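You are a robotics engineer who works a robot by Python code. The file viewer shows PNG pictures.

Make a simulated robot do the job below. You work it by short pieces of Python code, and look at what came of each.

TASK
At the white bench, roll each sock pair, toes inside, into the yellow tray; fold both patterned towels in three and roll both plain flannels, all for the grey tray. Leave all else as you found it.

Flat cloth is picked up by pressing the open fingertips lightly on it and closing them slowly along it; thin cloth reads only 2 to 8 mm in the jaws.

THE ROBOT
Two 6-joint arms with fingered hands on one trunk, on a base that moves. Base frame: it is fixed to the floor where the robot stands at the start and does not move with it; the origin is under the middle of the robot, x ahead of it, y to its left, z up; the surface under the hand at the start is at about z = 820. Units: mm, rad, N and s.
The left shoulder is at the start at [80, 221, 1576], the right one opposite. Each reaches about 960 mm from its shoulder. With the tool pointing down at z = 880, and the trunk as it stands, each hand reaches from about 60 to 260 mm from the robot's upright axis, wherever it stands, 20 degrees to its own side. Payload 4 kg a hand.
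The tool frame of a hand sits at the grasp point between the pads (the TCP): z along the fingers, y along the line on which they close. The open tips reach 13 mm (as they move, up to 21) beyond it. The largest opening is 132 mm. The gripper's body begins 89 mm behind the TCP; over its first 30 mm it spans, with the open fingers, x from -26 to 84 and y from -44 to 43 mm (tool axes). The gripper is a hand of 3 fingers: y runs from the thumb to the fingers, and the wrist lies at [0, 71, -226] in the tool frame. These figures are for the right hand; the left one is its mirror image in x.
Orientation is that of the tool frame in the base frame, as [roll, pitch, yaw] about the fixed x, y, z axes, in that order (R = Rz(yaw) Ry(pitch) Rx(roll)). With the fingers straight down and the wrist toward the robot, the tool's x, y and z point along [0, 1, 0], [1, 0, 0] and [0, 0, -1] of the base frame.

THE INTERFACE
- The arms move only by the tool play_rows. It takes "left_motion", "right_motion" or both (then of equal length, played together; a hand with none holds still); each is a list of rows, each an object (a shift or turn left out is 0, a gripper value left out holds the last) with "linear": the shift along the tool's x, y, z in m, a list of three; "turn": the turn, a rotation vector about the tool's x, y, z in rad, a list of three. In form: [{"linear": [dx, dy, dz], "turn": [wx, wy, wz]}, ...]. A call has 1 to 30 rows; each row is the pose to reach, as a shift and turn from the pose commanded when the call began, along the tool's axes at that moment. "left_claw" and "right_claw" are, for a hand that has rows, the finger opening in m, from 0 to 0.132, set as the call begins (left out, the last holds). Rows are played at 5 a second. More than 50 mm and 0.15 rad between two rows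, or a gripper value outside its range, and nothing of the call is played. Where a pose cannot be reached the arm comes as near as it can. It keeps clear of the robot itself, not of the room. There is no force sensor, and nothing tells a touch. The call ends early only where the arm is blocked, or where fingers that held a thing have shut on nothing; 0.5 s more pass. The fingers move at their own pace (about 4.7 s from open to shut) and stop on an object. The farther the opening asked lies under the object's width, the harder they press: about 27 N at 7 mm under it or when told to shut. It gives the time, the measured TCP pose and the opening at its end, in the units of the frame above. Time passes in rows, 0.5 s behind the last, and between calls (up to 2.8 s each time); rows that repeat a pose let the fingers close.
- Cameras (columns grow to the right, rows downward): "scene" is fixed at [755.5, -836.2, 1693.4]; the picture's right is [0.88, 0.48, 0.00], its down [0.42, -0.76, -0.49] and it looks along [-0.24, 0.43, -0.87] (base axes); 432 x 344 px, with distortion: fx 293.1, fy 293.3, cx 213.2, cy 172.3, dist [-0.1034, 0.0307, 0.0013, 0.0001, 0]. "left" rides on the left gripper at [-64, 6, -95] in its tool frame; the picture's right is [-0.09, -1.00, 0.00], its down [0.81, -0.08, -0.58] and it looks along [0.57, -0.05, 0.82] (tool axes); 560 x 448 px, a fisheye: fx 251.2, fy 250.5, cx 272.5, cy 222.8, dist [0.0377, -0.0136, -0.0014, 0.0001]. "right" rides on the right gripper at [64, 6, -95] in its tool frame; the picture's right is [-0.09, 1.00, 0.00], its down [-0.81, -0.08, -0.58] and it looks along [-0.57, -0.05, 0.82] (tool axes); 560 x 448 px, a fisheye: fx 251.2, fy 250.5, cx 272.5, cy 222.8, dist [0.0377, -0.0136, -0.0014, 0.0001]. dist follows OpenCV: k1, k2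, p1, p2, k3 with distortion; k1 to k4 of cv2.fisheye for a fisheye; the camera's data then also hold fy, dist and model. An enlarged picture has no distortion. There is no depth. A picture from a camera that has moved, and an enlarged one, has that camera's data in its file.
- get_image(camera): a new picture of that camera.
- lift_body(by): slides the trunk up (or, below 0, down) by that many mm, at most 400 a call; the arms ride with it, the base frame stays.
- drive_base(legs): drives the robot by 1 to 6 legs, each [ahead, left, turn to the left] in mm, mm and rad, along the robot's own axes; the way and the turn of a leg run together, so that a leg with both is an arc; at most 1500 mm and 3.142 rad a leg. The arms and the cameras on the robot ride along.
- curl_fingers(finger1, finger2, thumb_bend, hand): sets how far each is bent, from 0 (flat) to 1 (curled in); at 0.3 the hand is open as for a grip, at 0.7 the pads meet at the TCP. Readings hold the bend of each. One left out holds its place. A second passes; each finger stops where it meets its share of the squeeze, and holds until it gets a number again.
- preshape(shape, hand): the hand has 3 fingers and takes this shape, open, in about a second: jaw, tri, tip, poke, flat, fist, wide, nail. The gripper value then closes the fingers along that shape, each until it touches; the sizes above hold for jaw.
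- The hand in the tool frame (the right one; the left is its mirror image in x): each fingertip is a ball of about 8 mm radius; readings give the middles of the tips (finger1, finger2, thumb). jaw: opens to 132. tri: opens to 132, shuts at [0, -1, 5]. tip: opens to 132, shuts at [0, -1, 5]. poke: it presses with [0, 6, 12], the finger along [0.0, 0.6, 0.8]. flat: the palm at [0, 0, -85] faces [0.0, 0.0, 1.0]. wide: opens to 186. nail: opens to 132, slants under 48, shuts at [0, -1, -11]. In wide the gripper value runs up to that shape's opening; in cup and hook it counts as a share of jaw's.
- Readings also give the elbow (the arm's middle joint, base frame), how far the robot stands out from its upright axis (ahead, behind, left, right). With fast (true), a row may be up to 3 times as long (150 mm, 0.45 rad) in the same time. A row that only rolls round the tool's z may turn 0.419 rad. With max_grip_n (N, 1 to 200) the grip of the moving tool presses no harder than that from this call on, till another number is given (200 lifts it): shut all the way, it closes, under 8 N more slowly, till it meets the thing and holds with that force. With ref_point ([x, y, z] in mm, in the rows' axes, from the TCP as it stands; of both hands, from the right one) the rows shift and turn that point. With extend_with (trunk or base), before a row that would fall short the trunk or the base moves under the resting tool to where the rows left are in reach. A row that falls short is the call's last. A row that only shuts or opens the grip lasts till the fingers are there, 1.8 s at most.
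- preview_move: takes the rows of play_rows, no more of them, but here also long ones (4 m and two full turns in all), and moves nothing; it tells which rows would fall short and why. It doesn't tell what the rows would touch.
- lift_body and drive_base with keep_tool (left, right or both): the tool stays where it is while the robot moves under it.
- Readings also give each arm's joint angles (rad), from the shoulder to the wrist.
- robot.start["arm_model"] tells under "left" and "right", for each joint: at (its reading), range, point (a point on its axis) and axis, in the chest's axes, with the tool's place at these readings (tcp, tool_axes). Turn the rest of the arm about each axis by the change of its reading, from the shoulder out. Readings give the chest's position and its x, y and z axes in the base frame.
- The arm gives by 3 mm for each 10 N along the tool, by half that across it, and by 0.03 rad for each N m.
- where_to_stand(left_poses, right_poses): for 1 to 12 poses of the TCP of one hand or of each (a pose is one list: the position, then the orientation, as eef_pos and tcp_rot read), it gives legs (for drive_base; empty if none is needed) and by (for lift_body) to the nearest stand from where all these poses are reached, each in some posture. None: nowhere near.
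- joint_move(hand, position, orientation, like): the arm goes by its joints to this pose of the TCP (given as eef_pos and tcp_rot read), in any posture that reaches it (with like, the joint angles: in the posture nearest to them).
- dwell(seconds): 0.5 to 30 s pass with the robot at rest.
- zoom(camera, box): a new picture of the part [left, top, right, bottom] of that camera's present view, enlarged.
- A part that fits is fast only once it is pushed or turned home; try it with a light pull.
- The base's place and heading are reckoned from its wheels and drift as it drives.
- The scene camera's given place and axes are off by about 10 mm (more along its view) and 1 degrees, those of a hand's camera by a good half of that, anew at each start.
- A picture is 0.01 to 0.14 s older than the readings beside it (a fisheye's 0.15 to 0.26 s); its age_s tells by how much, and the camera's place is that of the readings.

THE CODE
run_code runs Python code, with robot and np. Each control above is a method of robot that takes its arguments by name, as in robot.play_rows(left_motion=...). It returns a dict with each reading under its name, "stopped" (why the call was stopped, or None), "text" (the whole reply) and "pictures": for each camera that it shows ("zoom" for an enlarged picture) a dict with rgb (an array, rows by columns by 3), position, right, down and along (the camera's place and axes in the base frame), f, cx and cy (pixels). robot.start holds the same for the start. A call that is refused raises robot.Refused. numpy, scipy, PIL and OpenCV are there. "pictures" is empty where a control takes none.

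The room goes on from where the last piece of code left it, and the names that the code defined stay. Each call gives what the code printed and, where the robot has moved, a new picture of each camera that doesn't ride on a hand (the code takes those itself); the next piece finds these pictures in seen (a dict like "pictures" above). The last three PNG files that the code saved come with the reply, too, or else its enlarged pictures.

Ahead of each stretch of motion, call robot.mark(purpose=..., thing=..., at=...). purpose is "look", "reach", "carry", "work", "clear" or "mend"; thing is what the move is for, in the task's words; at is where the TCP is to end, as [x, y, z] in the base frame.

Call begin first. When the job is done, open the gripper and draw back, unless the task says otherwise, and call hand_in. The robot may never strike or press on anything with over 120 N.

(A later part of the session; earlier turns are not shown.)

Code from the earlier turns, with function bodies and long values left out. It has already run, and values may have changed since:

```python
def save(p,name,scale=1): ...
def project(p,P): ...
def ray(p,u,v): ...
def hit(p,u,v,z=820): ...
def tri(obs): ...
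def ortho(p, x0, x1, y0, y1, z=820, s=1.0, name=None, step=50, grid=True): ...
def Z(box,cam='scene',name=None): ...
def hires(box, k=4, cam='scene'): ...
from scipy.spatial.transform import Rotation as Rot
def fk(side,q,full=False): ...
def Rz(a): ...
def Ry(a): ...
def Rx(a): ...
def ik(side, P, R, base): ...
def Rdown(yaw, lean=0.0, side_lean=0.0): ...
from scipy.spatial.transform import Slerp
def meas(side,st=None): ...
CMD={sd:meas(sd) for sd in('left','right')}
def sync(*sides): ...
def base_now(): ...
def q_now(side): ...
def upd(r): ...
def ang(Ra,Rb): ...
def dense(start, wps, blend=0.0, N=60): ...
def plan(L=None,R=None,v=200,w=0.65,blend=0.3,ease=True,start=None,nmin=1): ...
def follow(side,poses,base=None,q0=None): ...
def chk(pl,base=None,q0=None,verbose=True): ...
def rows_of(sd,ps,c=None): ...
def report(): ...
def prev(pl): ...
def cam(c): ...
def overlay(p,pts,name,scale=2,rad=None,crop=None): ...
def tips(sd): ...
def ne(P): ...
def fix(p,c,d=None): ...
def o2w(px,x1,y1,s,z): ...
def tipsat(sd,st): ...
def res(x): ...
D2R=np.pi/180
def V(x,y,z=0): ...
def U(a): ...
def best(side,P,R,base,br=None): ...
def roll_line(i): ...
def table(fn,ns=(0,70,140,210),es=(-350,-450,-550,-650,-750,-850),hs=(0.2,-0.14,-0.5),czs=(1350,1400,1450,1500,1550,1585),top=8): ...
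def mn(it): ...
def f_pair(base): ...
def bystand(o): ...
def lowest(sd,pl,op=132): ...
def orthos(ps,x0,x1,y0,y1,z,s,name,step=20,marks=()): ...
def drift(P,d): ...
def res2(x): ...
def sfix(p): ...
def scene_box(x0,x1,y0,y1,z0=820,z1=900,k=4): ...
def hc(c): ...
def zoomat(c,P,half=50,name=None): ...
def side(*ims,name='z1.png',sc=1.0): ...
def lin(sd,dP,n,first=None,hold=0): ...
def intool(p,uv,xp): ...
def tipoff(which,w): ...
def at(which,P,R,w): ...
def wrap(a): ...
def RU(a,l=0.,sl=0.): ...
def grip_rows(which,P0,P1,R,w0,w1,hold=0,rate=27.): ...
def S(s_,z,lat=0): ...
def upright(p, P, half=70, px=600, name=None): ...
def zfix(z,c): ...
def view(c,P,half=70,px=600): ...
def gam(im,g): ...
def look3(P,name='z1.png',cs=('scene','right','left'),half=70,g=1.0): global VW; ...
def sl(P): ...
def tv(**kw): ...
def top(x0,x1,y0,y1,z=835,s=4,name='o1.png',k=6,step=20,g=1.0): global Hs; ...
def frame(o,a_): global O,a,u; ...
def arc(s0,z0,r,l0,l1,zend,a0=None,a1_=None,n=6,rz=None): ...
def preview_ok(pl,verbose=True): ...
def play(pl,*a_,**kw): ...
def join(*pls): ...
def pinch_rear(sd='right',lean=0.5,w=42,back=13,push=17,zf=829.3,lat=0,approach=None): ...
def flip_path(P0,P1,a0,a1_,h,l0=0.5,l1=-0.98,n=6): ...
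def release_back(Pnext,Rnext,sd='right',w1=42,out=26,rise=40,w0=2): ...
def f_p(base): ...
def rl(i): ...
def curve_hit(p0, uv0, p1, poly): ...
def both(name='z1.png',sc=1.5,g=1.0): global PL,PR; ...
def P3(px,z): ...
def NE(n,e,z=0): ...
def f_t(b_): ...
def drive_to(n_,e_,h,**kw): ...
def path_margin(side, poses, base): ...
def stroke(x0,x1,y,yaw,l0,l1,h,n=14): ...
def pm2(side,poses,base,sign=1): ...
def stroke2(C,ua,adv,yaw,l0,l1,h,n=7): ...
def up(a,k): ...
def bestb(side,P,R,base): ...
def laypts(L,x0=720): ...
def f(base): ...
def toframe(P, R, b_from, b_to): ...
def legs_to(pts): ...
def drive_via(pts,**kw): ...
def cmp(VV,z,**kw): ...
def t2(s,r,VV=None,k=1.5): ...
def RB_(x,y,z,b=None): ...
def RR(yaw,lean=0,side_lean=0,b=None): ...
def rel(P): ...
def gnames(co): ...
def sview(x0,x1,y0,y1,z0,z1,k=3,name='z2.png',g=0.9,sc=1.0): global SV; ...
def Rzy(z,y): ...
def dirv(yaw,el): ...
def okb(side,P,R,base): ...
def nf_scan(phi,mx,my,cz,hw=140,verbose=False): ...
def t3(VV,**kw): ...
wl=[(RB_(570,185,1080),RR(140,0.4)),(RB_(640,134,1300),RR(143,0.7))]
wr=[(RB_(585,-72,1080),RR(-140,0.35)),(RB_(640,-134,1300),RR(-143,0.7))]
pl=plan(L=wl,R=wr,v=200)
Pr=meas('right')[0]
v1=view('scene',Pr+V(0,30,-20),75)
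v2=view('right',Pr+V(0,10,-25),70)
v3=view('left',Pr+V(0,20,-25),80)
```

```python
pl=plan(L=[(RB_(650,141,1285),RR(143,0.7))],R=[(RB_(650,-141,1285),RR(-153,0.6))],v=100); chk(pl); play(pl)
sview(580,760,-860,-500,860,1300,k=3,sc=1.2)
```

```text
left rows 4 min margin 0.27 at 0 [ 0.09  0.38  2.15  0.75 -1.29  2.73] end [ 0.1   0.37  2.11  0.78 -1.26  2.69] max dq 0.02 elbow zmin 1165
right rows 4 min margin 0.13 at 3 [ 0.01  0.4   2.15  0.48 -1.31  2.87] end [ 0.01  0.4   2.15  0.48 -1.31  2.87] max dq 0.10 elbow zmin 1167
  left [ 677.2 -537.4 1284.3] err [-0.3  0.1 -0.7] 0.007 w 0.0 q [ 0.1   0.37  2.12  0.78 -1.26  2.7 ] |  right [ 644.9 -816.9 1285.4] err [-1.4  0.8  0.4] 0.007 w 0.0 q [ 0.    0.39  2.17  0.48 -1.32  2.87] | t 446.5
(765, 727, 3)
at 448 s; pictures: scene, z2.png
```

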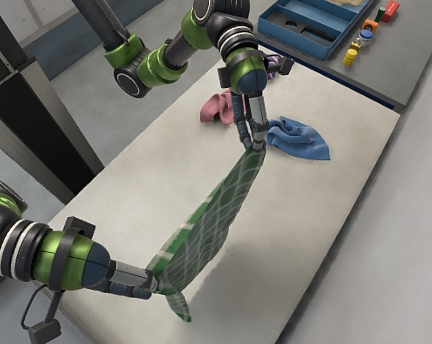

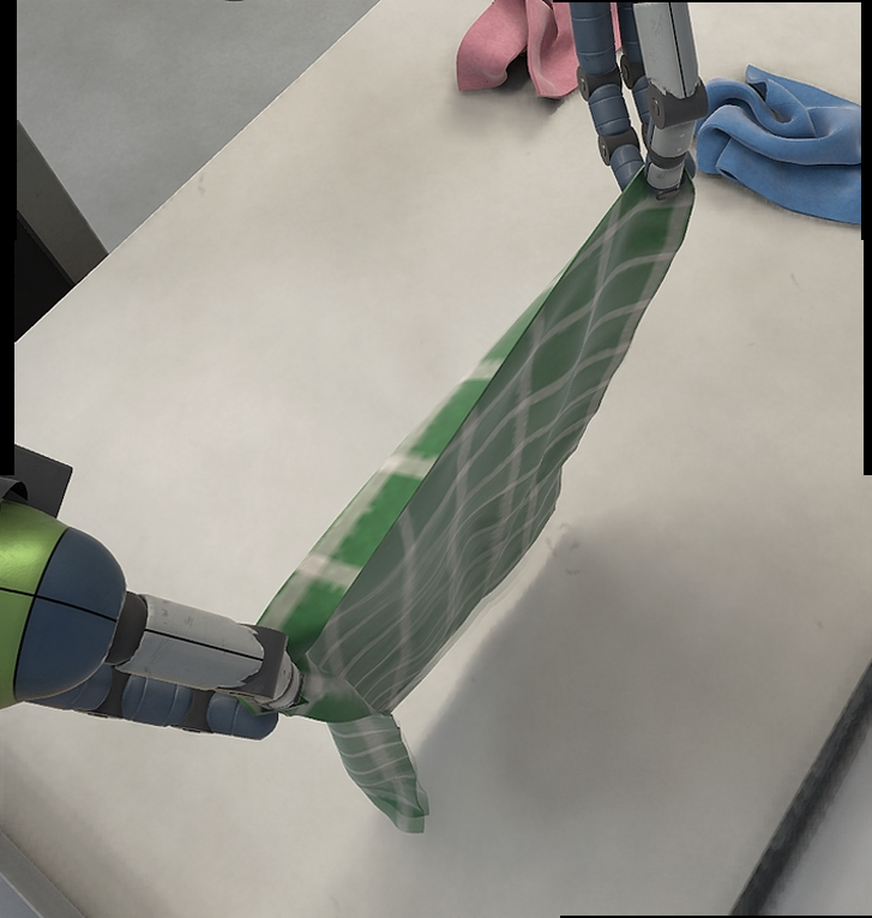

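```python
hw=140.5
cs=[(608,1243),(500,1120),(375,985)]
wl=[(RB_(x,hw,z),RR(yw,l)) for (x,z),(yw,l) in zip(cs,[(143,0.6),(142,0.45),(140,0.15)])]
wr=[(RB_(x,-hw,z),RR(-yw,l)) for (x,z),(yw,l) in zip(cs,[(150,0.6),(147,0.45),(143,0.15)])]
pl=plan(L=wl,R=wr,v=150); chk(pl)
robot.mark(purpose='work',thing='green checked towel: lay it flat on the bench',at=[float(v) for v in RB_(375,0,985)])
play(pl)
sview(330,760,-880,-440,820,990,k=3,sc=1.3)
Hs=scene_box(380,760,-900,-440,820,830,k=5)
orthos([Hs,hc('right')],380,780,-900,-440,z=822,s=2.1,name='o1.png',step=20,marks=[meas('left')[0],meas('right')[0]])
```

```text
left rows 17 min margin 0.24 at 10 [ 0.04 -0.22  2.33  0.65 -1.24  2.5 ] end [-0.06 -0.44  2.28  0.51 -1.15  2.46] max dq 0.07 elbow zmin 1123
right rows 17 min margin 0.14 at 0 [ 0.01  0.38  2.16  0.49 -1.31  2.86] end [-0.08 -0.45  2.28  0.46 -1.11  2.53] max dq 0.07 elbow zmin 1123
  left [ 404.2 -508.1  985.2] err [ 0.  -0.6  0.2] 0.004 w 0.0 q [-0.06 -0.44  2.28  0.51 -1.15  2.46] |  right [ 372.6 -786.8  984.7] err [-0.4 -0.  -0.3] 0.007 w 0.0 q [-0.1  -0.45  2.28  0.46 -1.1   2.54] | t 452.4
(678, 748, 3)
at 452 s; pictures: scene, z2.png, o1.png
```

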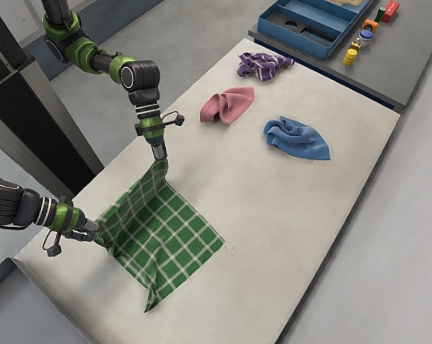

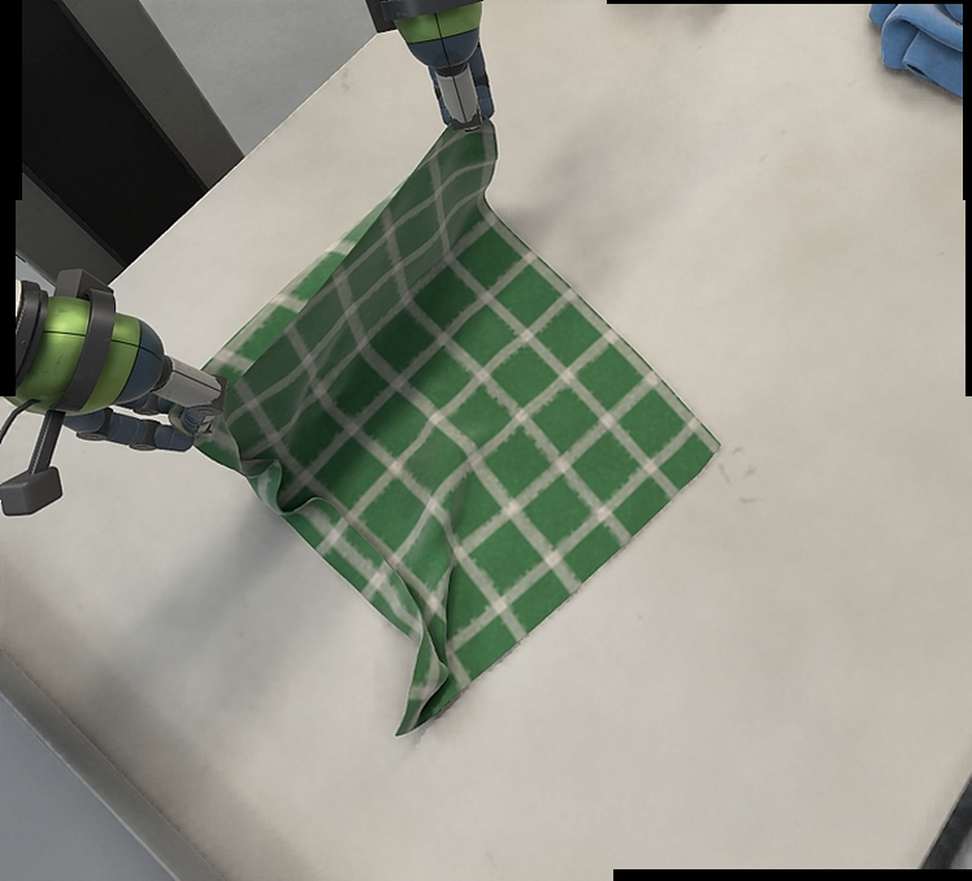

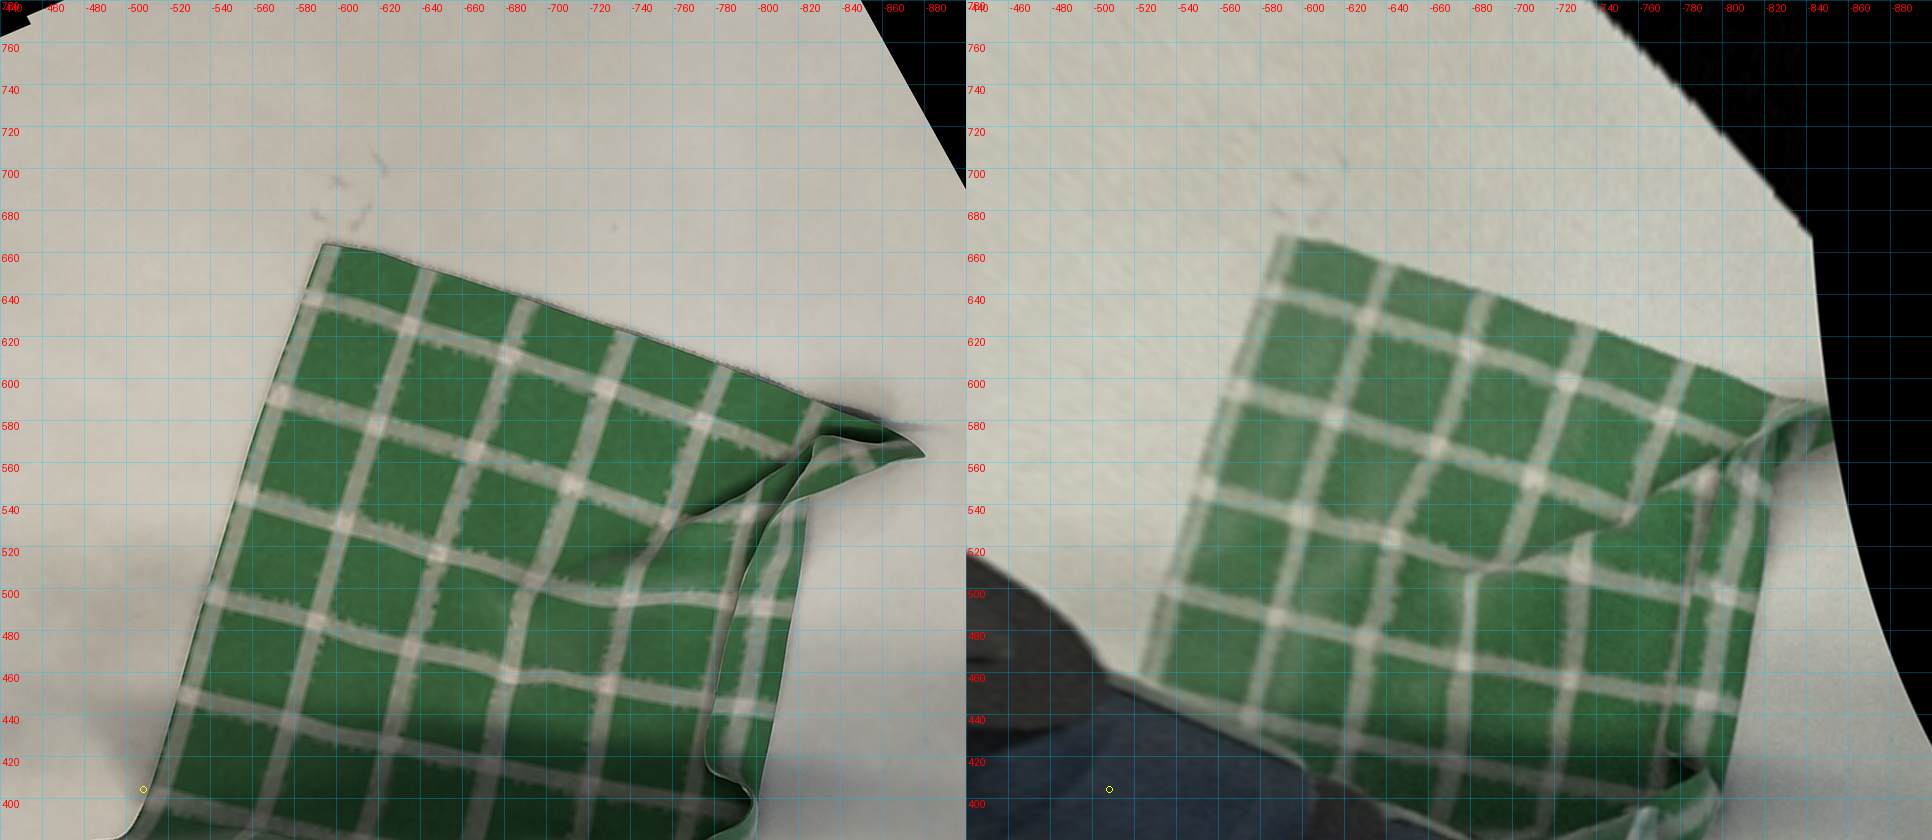

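```python
robot.mark(purpose='mend',thing='green checked towel: lay the near edge down and free the pleated corner',at=[215.,-745.,845.])
drive_via([(-35,-555,-0.2)],keep_tool='both'); report()
ut=U(-12.5*D2R); vt=U(77.5*D2R)
Pl=V(252,-484,850); Pr=Pl-vt*280+V(0,0,-3); print(rel(Pl),rel(Pr),ne(Pl),ne(Pr))
wl=[((CMD['left'][0]+Pl)/2+V(-8,0,-4),RR(142,0.25)),(Pl,RR(140,0.1))]
wr=[((CMD['right'][0]+Pr)/2+V(-8,0,-4),RR(-146,0.25)),(Pr,RR(-148,0.1))]
pl=plan(L=wl,R=wr,v=150); chk(pl); print(preview_ok(pl))
```

```text
drive None [-117.3, -546.3, -0.192] [ -40. -557.] 456.5
  left [ 399.5 -503.6  984.7] err [0. 0. 0.] 0.000 w 0.0 q [-0.06 -0.11  2.01  0.43 -1.17  2.58] |  right [ 370.5 -782.7  984. ] err [0. 0. 0.] 0.000 w 0.0 q [-0.04 -0.03  1.92  0.54 -1.22  2.43] | t 456.5
[350.62570436 131.62596796 850.        ] [ 343.30001655 -148.27818403  847.        ] [ 317. -444.] [ 295. -723.]
left rows 11 min margin 0.42 at 0 [-0.07 -0.12  2.01  0.43 -1.15  2.58] end [-0.16 -0.46  1.91  0.54 -0.8   2.35] max dq 0.07 elbow zmin 1123
right rows 11 min margin 0.55 at 10 [-0.11 -0.5   1.93  0.48 -0.73  2.45] end [-0.11 -0.5   1.93  0.48 -0.73  2.45] max dq 0.08 elbow zmin 1123
True
at 457 s; pictures: scene
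```

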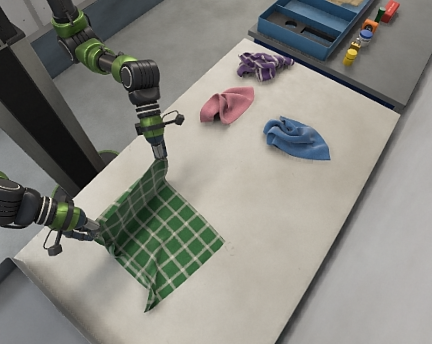

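```python
play(pl)
p0={'right':lin('right',V(0,0,8)-ut*4,4)}; p0['right']+=plan(R=[(p0['right'][-1][0]+V(10,-15,50),RR(-140,0.0))],start={'right':p0['right'][-1]},v=120)['right']
play(p0,rc=40)
both(g=0.8); sview(150,720,-920,-440,820,860,k=3,sc=1.3)
```

```text
left [ 251.4 -484.6  850.1] err [-0.6 -0.6  0.1] 0.006 w 0.0 q [-0.15 -0.47  1.91  0.55 -0.8   2.34] |  right [ 190.5 -757.   846.9] err [-0.9  0.4 -0.1] 0.003 w 0.0 q [-0.13 -0.51  1.92  0.46 -0.73  2.47] | t 459.2
  left [ 251.4 -484.6  850. ] err [-0.6 -0.6  0. ] 0.005 w 0.0 q [-0.15 -0.47  1.91  0.55 -0.8   2.34] |  right [ 197.2 -771.8  905. ] err [-0.3 -0.3  0. ] 0.004 w 41.5 q [-0.07 -0.45  2.09  0.44 -1.08  2.41] | t 461.7
(677, 782, 3)
at 462 s; pictures: scene, z1.png, z2.png
```

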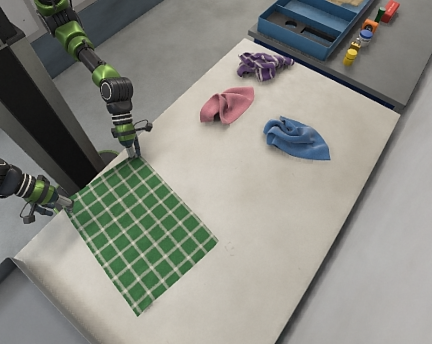

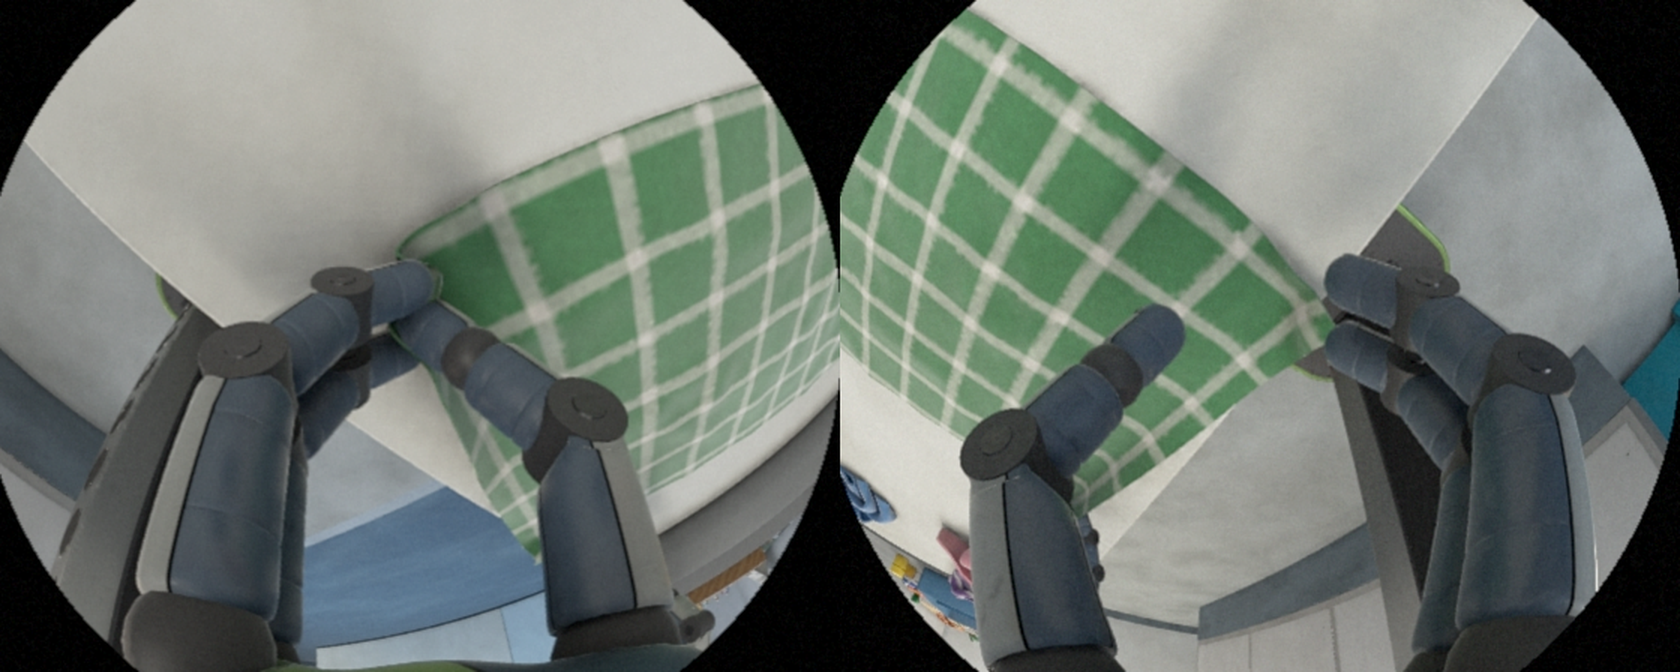

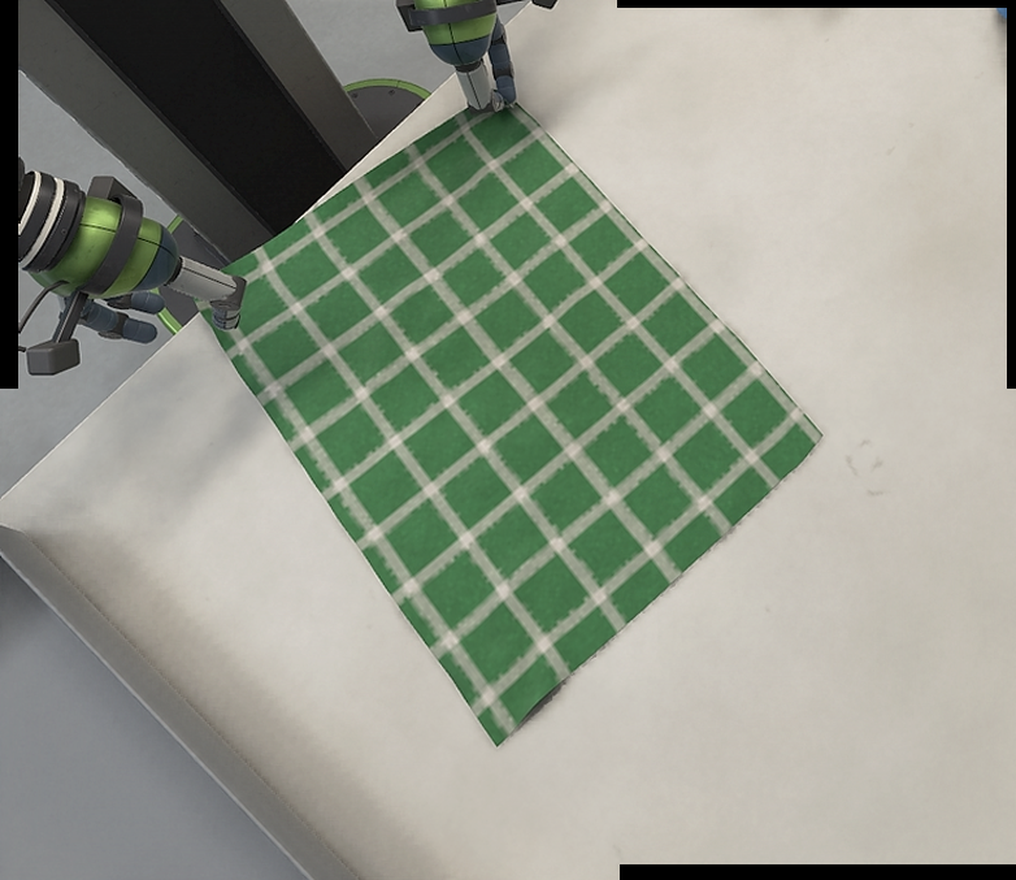

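```python
Hs=scene_box(120,700,-920,-440,820,830,k=5)
orthos([Hs,hc('right')],100,700,-920,-440,z=822,s=1.9,name='o1.png',step=20,marks=[meas('left')[0],meas('right')[0]])
look3(V(150,-765,815),'z1.png',half=60,g=0.85)
```

```text
at 462 s; pictures: o1.png, z1.png
```

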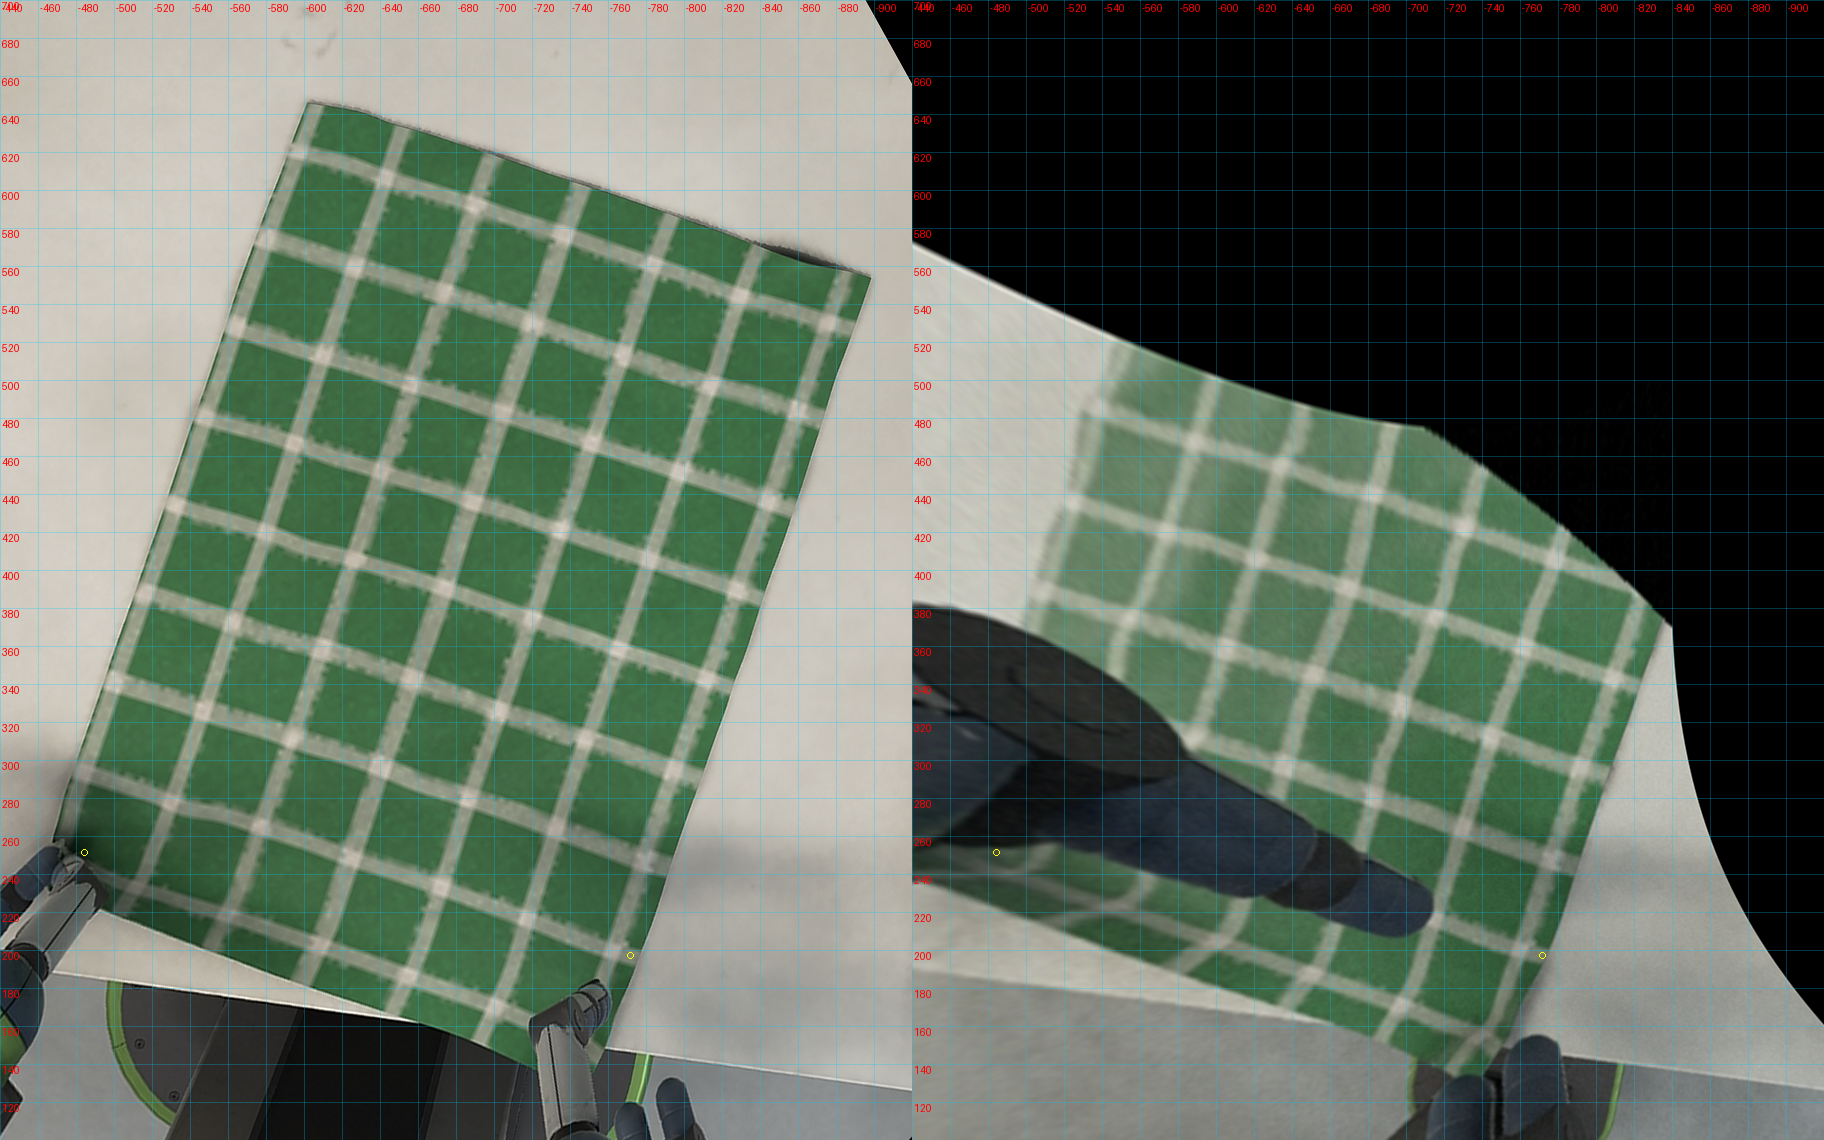

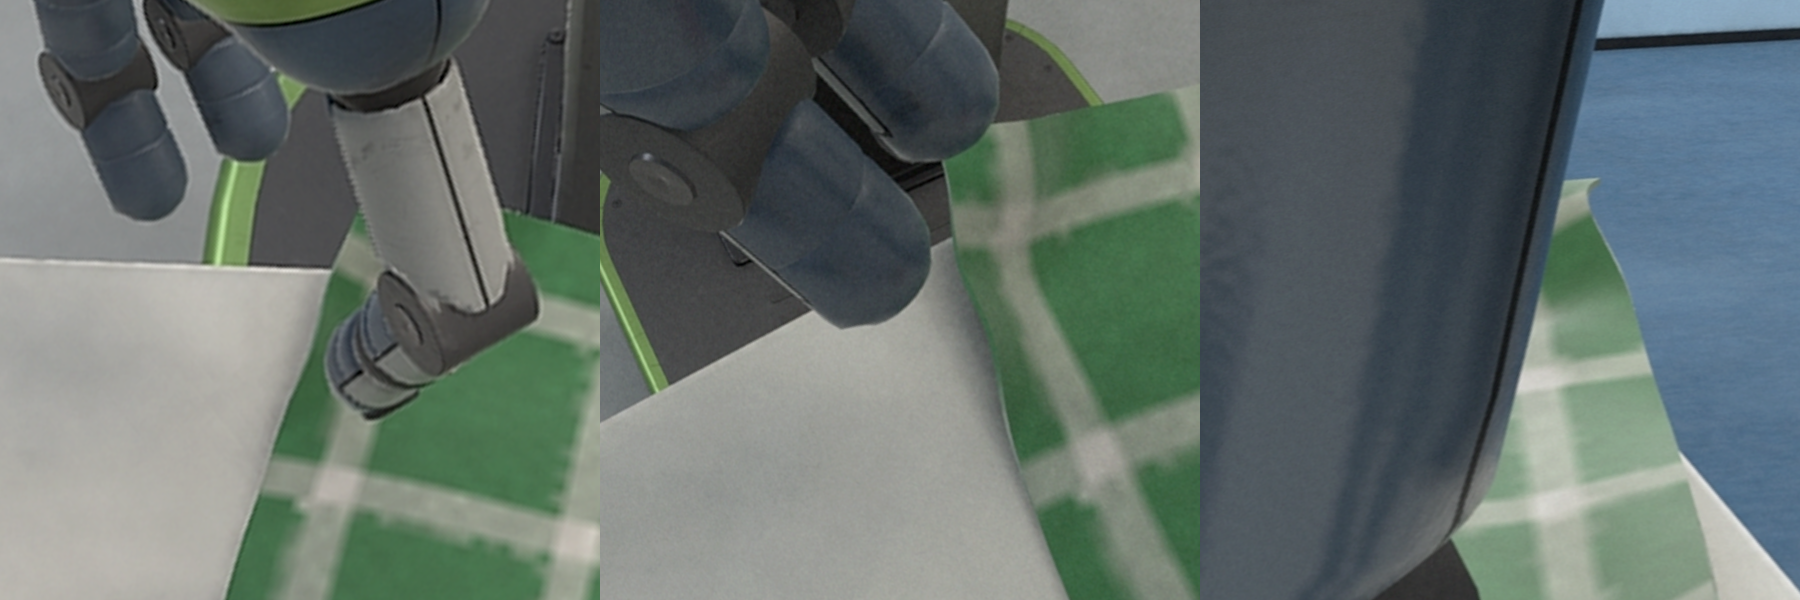

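```python
ut=U(-18.7*D2R); vt=U(71.3*D2R)
An=V(129,-752,824); TA=An+ut*25+vt*17; TA[2]=833.5
for y,l in((-172,0.45),(-172,0.3),(-172,0.2),(-180,0.3),(-155,0.45),(-155,0.3),(-140,0.45)):
    R_=Rdown(y*D2R,l); p1=plan(R=[at('t',TA+V(0,0,30),R_,36),at('t',TA,R_,36)],v=120); c_=chk(p1,verbose=False)['right']
    print(y,l,round(c_[0],2),c_[1].round(2),preview_ok(p1,verbose=False))
```

```text
-172 0.45 0.11 [-0.29 -0.75  1.81  2.76 -0.09  0.37] True
-172 0.3 -0.02 [-0.31 -0.72  1.89  0.13 -0.17  3.  ] True
-172 0.2 -0.09 [-0.31 -0.69  1.93  0.05 -0.34  3.08] False
-180 0.3 -1.32 [-0.57 -0.71  1.89 -1.   -0.38  4.32] False
-155 0.45 0.45 [ 0.41 -0.68  1.79  1.37 -0.93  1.3 ] False
-155 0.3 0.45 [ 0.18 -0.68  1.88  1.12 -0.74  1.64] True
-140 0.45 0.49 [ 0.56 -0.57  1.75  1.21 -1.31  1.25] False
at 462 s; pictures: scene
```

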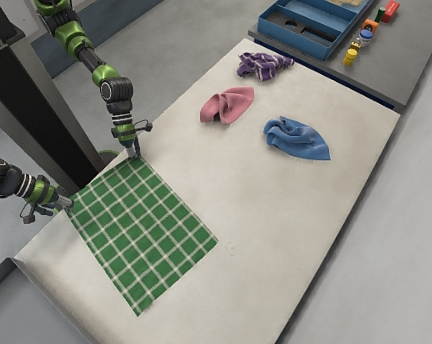

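```python
An=V(127,-750,825); TA=An+ut*24+vt*19; TA[2]=834
R_=Rdown(-161*D2R,0.38); p1=plan(R=[at('t',TA+V(0,0,30),R_,38),at('t',TA,R_,38)],v=120); chk(p1)
robot.mark(purpose='reach',thing='green checked towel, near right corner',at=[float(v) for v in TA])
play(p1,rc=38); print(tips('right').round(1))
look3(An+V(8,3,0),'z1.png',half=50,g=0.85)
```

```text
right rows 8 min margin 0.41 at 5 [ 0.11 -0.74  1.9   1.29 -0.57  1.57] end [ 0.11 -0.72  1.85  1.34 -0.56  1.51] max dq 0.29 elbow zmin 1147
  left [ 251.2 -484.6  850.2] err [-0.8 -0.6  0.2] 0.006 w 0.0 q [-0.15 -0.47  1.91  0.55 -0.8   2.34] |  right [ 129.1 -748.7  828.5] err [-1.  -0.1  0.5] 0.003 w 38.9 q [ 0.07 -0.73  1.85  1.35 -0.53  1.51] | t 463.7
[[ 112.1 -767.4  813.1]
 [ 103.3 -745.   813.7]
 [ 155.6 -739.7  835.7]]
at 464 s; pictures: scene, z1.png
```

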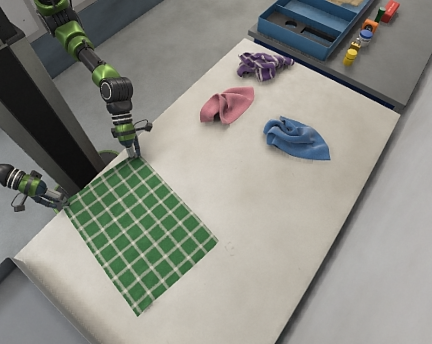

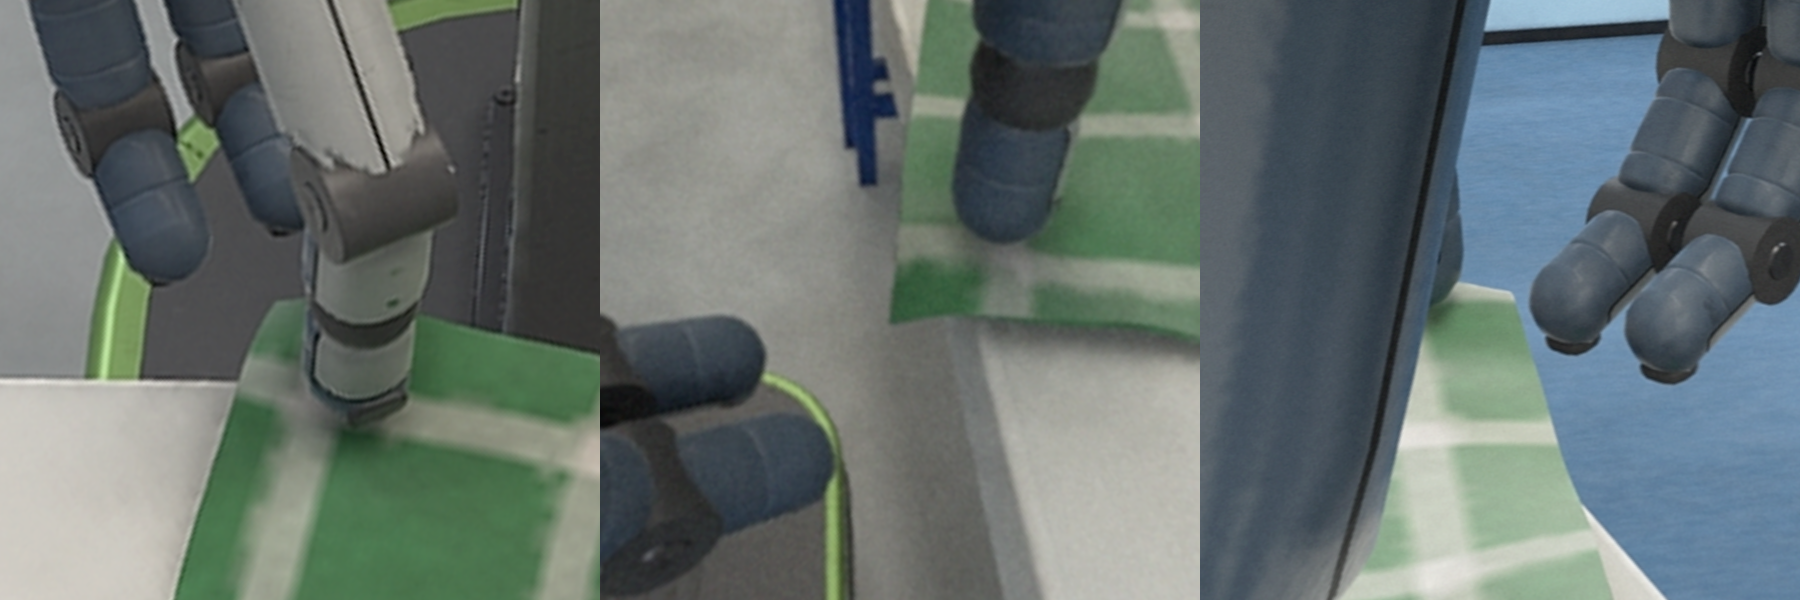

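```python
robot.mark(purpose='work',thing='green checked towel: pinch the near right corner',at=[float(v) for v in TA])
zs=[0,0,0,0.5,1.5,3,4.5,5.5,6,6]
rows=[at('t',TA+V(0,0,zs[i]),R_,max(0,38-5.4*(i+1))) for i in range(10)]
play({'right':rows},rc=0)
look3(An+V(18,6,8),'z1.png',half=50,g=0.85)
```

```text
left [ 251.3 -484.6  850.1] err [-0.7 -0.6  0.1] 0.006 w 0.0 q [-0.15 -0.47  1.91  0.55 -0.8   2.34] |  right [ 145.8 -742.3  841.1] err [-1.   0.5  0.1] 0.003 w 0.0 q [-0.05 -0.71  1.89  1.24 -0.44  1.69] | t 466.6
at 467 s; pictures: scene, z1.png
```

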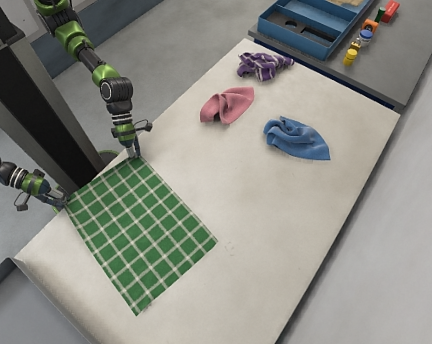

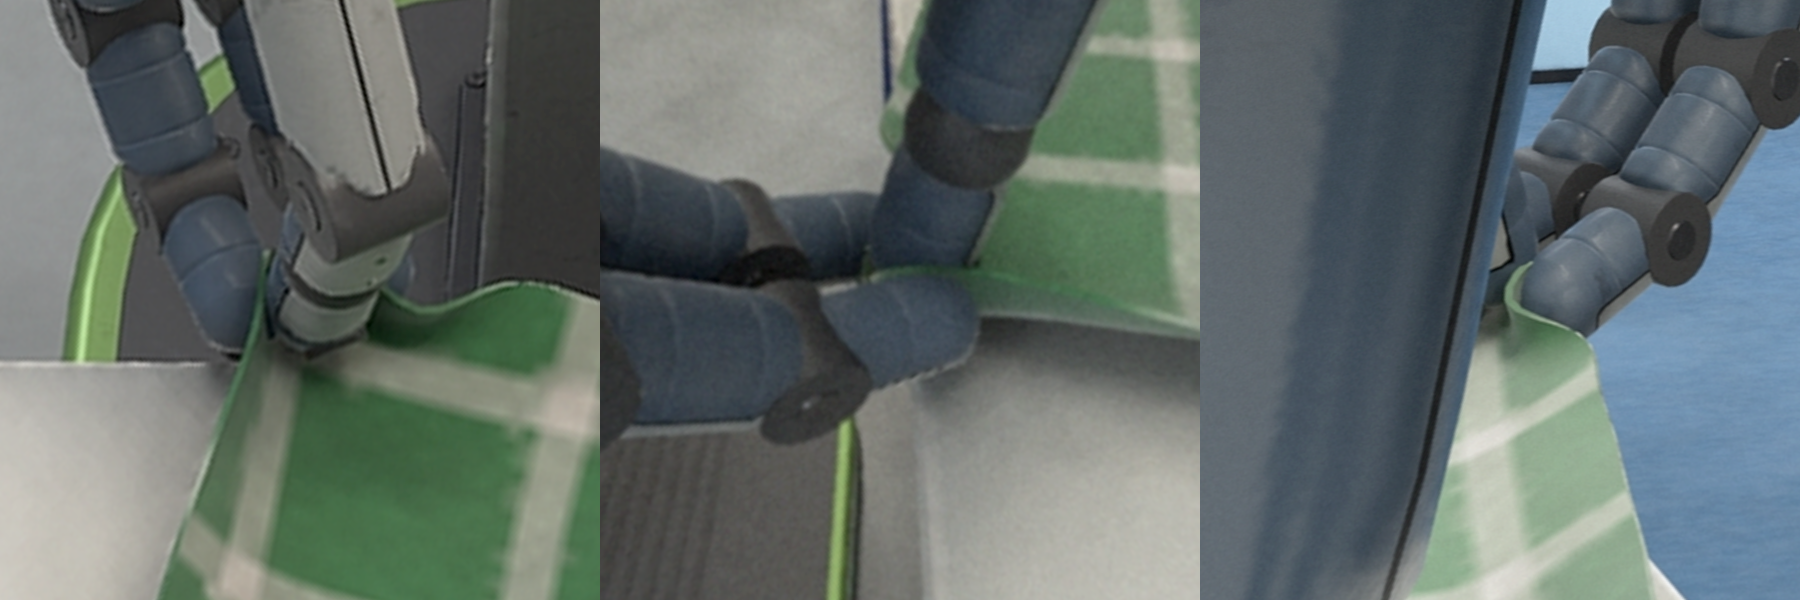

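```python
def slerpR(R0,R1,t): return Slerp([0,1],Rot.from_matrix([R0,R1]))([t]).as_matrix()[0]
def arc_wps(sd,P1,R1,h,n=6,Rm=None):
    P0,R0=CMD[sd]; out=[]
    for t in np.linspace(0,1,n+1)[1:]:
        th=np.pi*t; k=(1-np.cos(th))/2
        Rt=slerpR(R0,R1,t) if Rm is None else (slerpR(R0,Rm,2*t) if t<0.5 else slerpR(Rm,R1,2*t-1))
        out.append((P0+(P1-P0)*k+V(0,0,h*np.sin(th)),Rt))
    return out
FRc=V(554,-898,0); FLc=V(646.5,-602,0)
Er=FRc-ut*(449-261)+vt*15+V(0,0,850); El=FLc-ut*(449-261)-vt*17+V(0,0,850); print(Er,El,np.linalg.norm(Er-El),rel(Er),rel(El))
pl=plan(L=arc_wps('left',El,RR(135,-0.25),105),R=arc_wps('right',Er,RR(-148,-0.25),110),v=150); chk(pl)
robot.mark(purpose='work',thing='green checked towel: fold the first third over',at=[float(v) for v in (Er+El)/2])
play(pl)
sview(240,720,-920,-460,820,860,k=3,sc=1.3)
Hs=scene_box(220,700,-920,-440,820,830,k=5)
orthos([Hs],220,700,-920,-440,z=823,s=2.2,name='o1.png',step=20,marks=[meas('left')[0],meas('right')[0]]); both(g=0.8)
```

```text
[ 380.73366264 -823.5166036   850.        ] [ 462.97404694 -557.82733249  850.        ] 278.1263554467862 [ 541.78124387 -177.086584    850.        ] [571.81092697  99.41384588 850.        ]
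left rows 15 min margin 0.39 at 7 [-0.21 -0.04  1.89  0.3  -1.32  2.61] end [-0.23  0.34  1.12  0.26 -1.09  2.51] max dq 0.15 elbow zmin 1123
right rows 15 min margin 0.37 at 8 [-0.05 -0.15  1.98  0.33 -1.21  2.63] end [-0.08  0.21  1.32  0.22 -1.13  2.6 ] max dq 0.26 elbow zmin 1124
  left [ 463.1 -558.8  850.2] err [ 0.1 -1.   0.2] 0.003 w 0.0 q [-0.23  0.32  1.16  0.26 -1.1   2.52] |  right [ 381.  -823.4  849.9] err [ 0.3  0.1 -0.1] 0.004 w 0.0 q [-0.08  0.19  1.34  0.22 -1.13  2.62] | t 470.4
(628, 703, 3)
at 476 s; pictures: scene, z2.png, o1.png, z1.png
```

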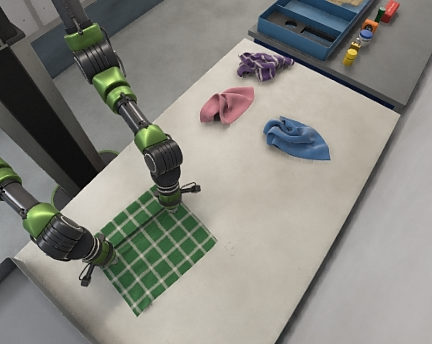

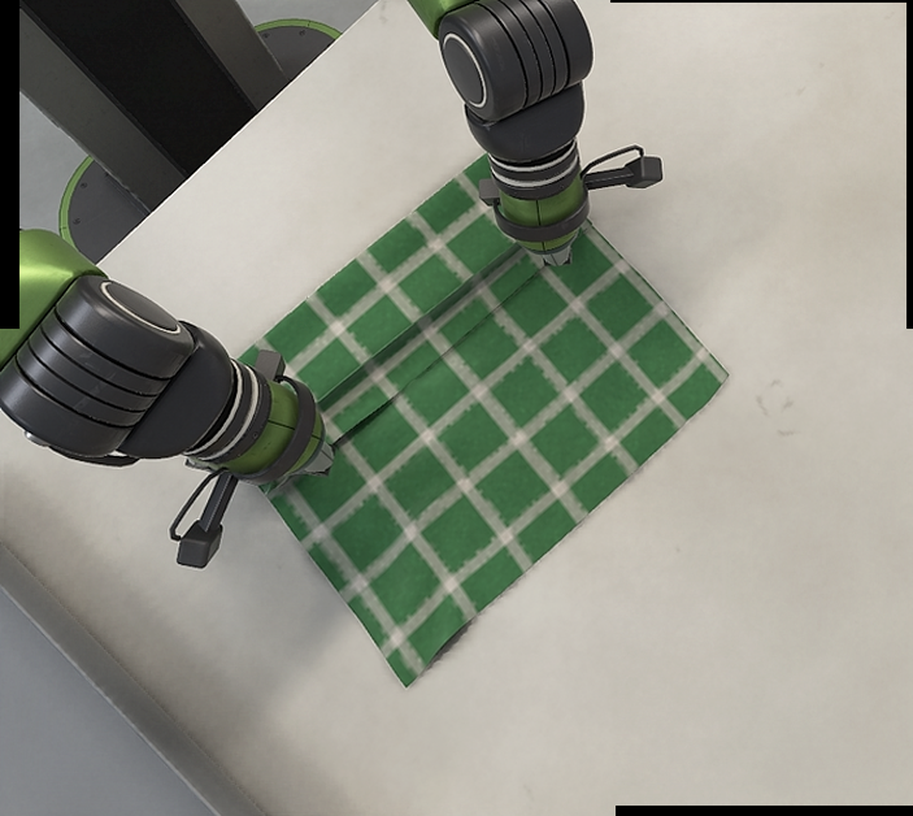

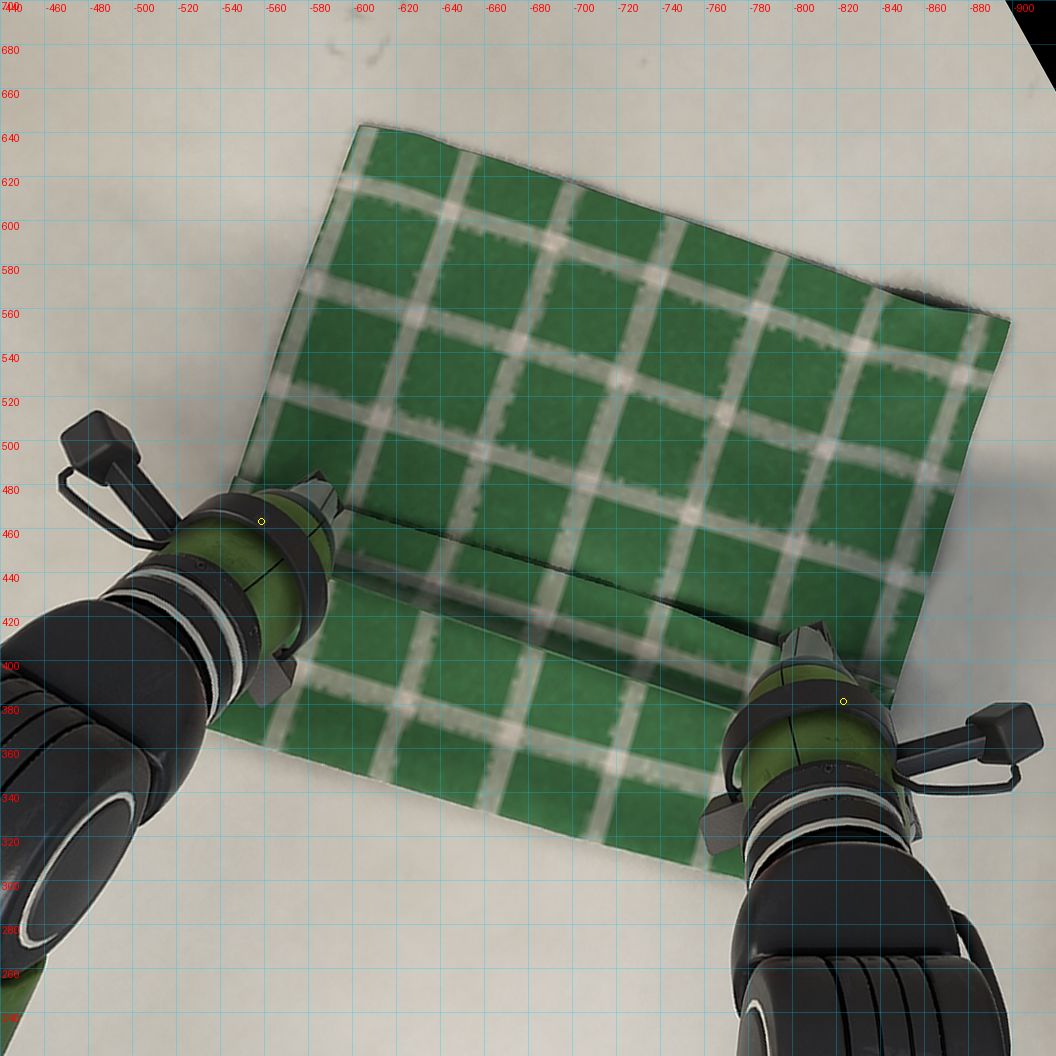

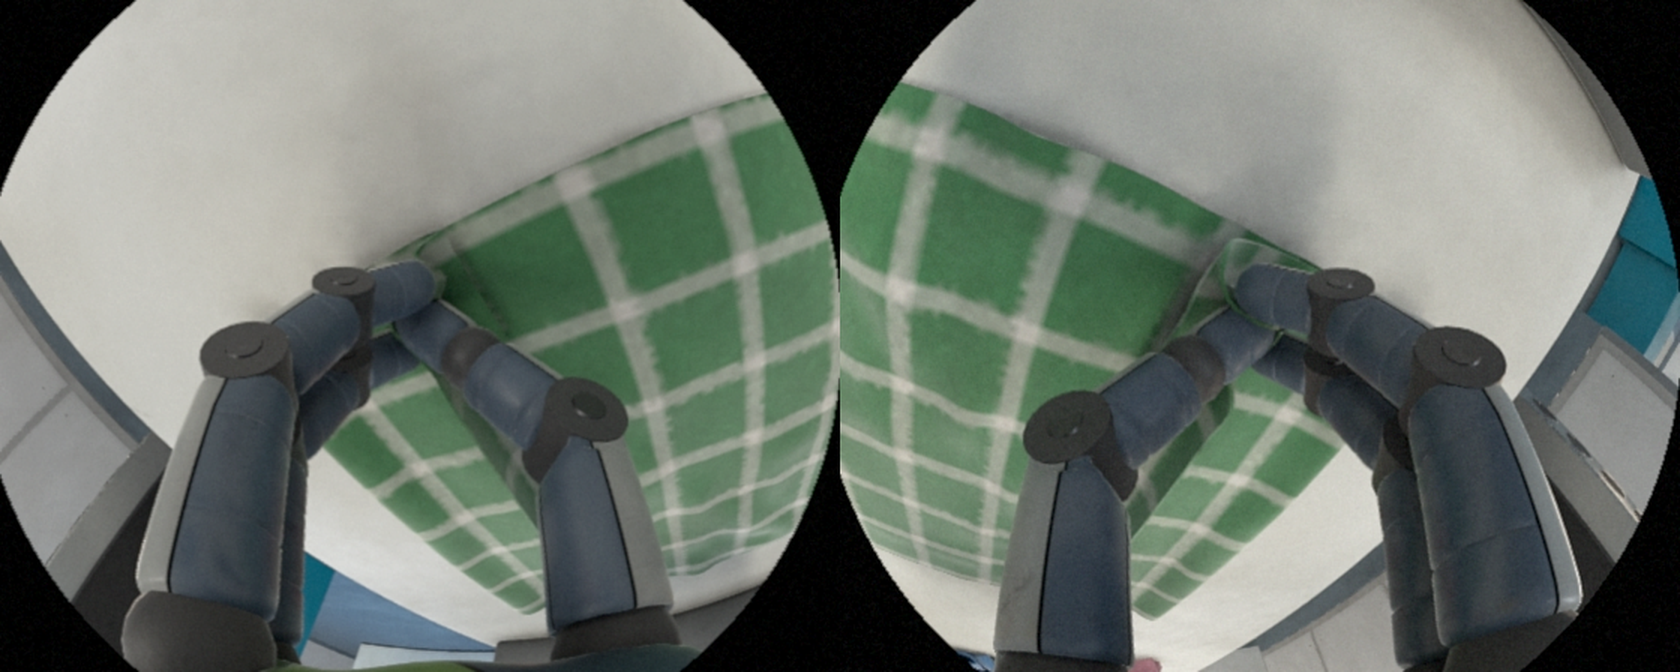

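```python
look3(V(385,-680,835),'z1.png',half=110,g=0.8)
```

```text
at 479 s; pictures: z1.png
```

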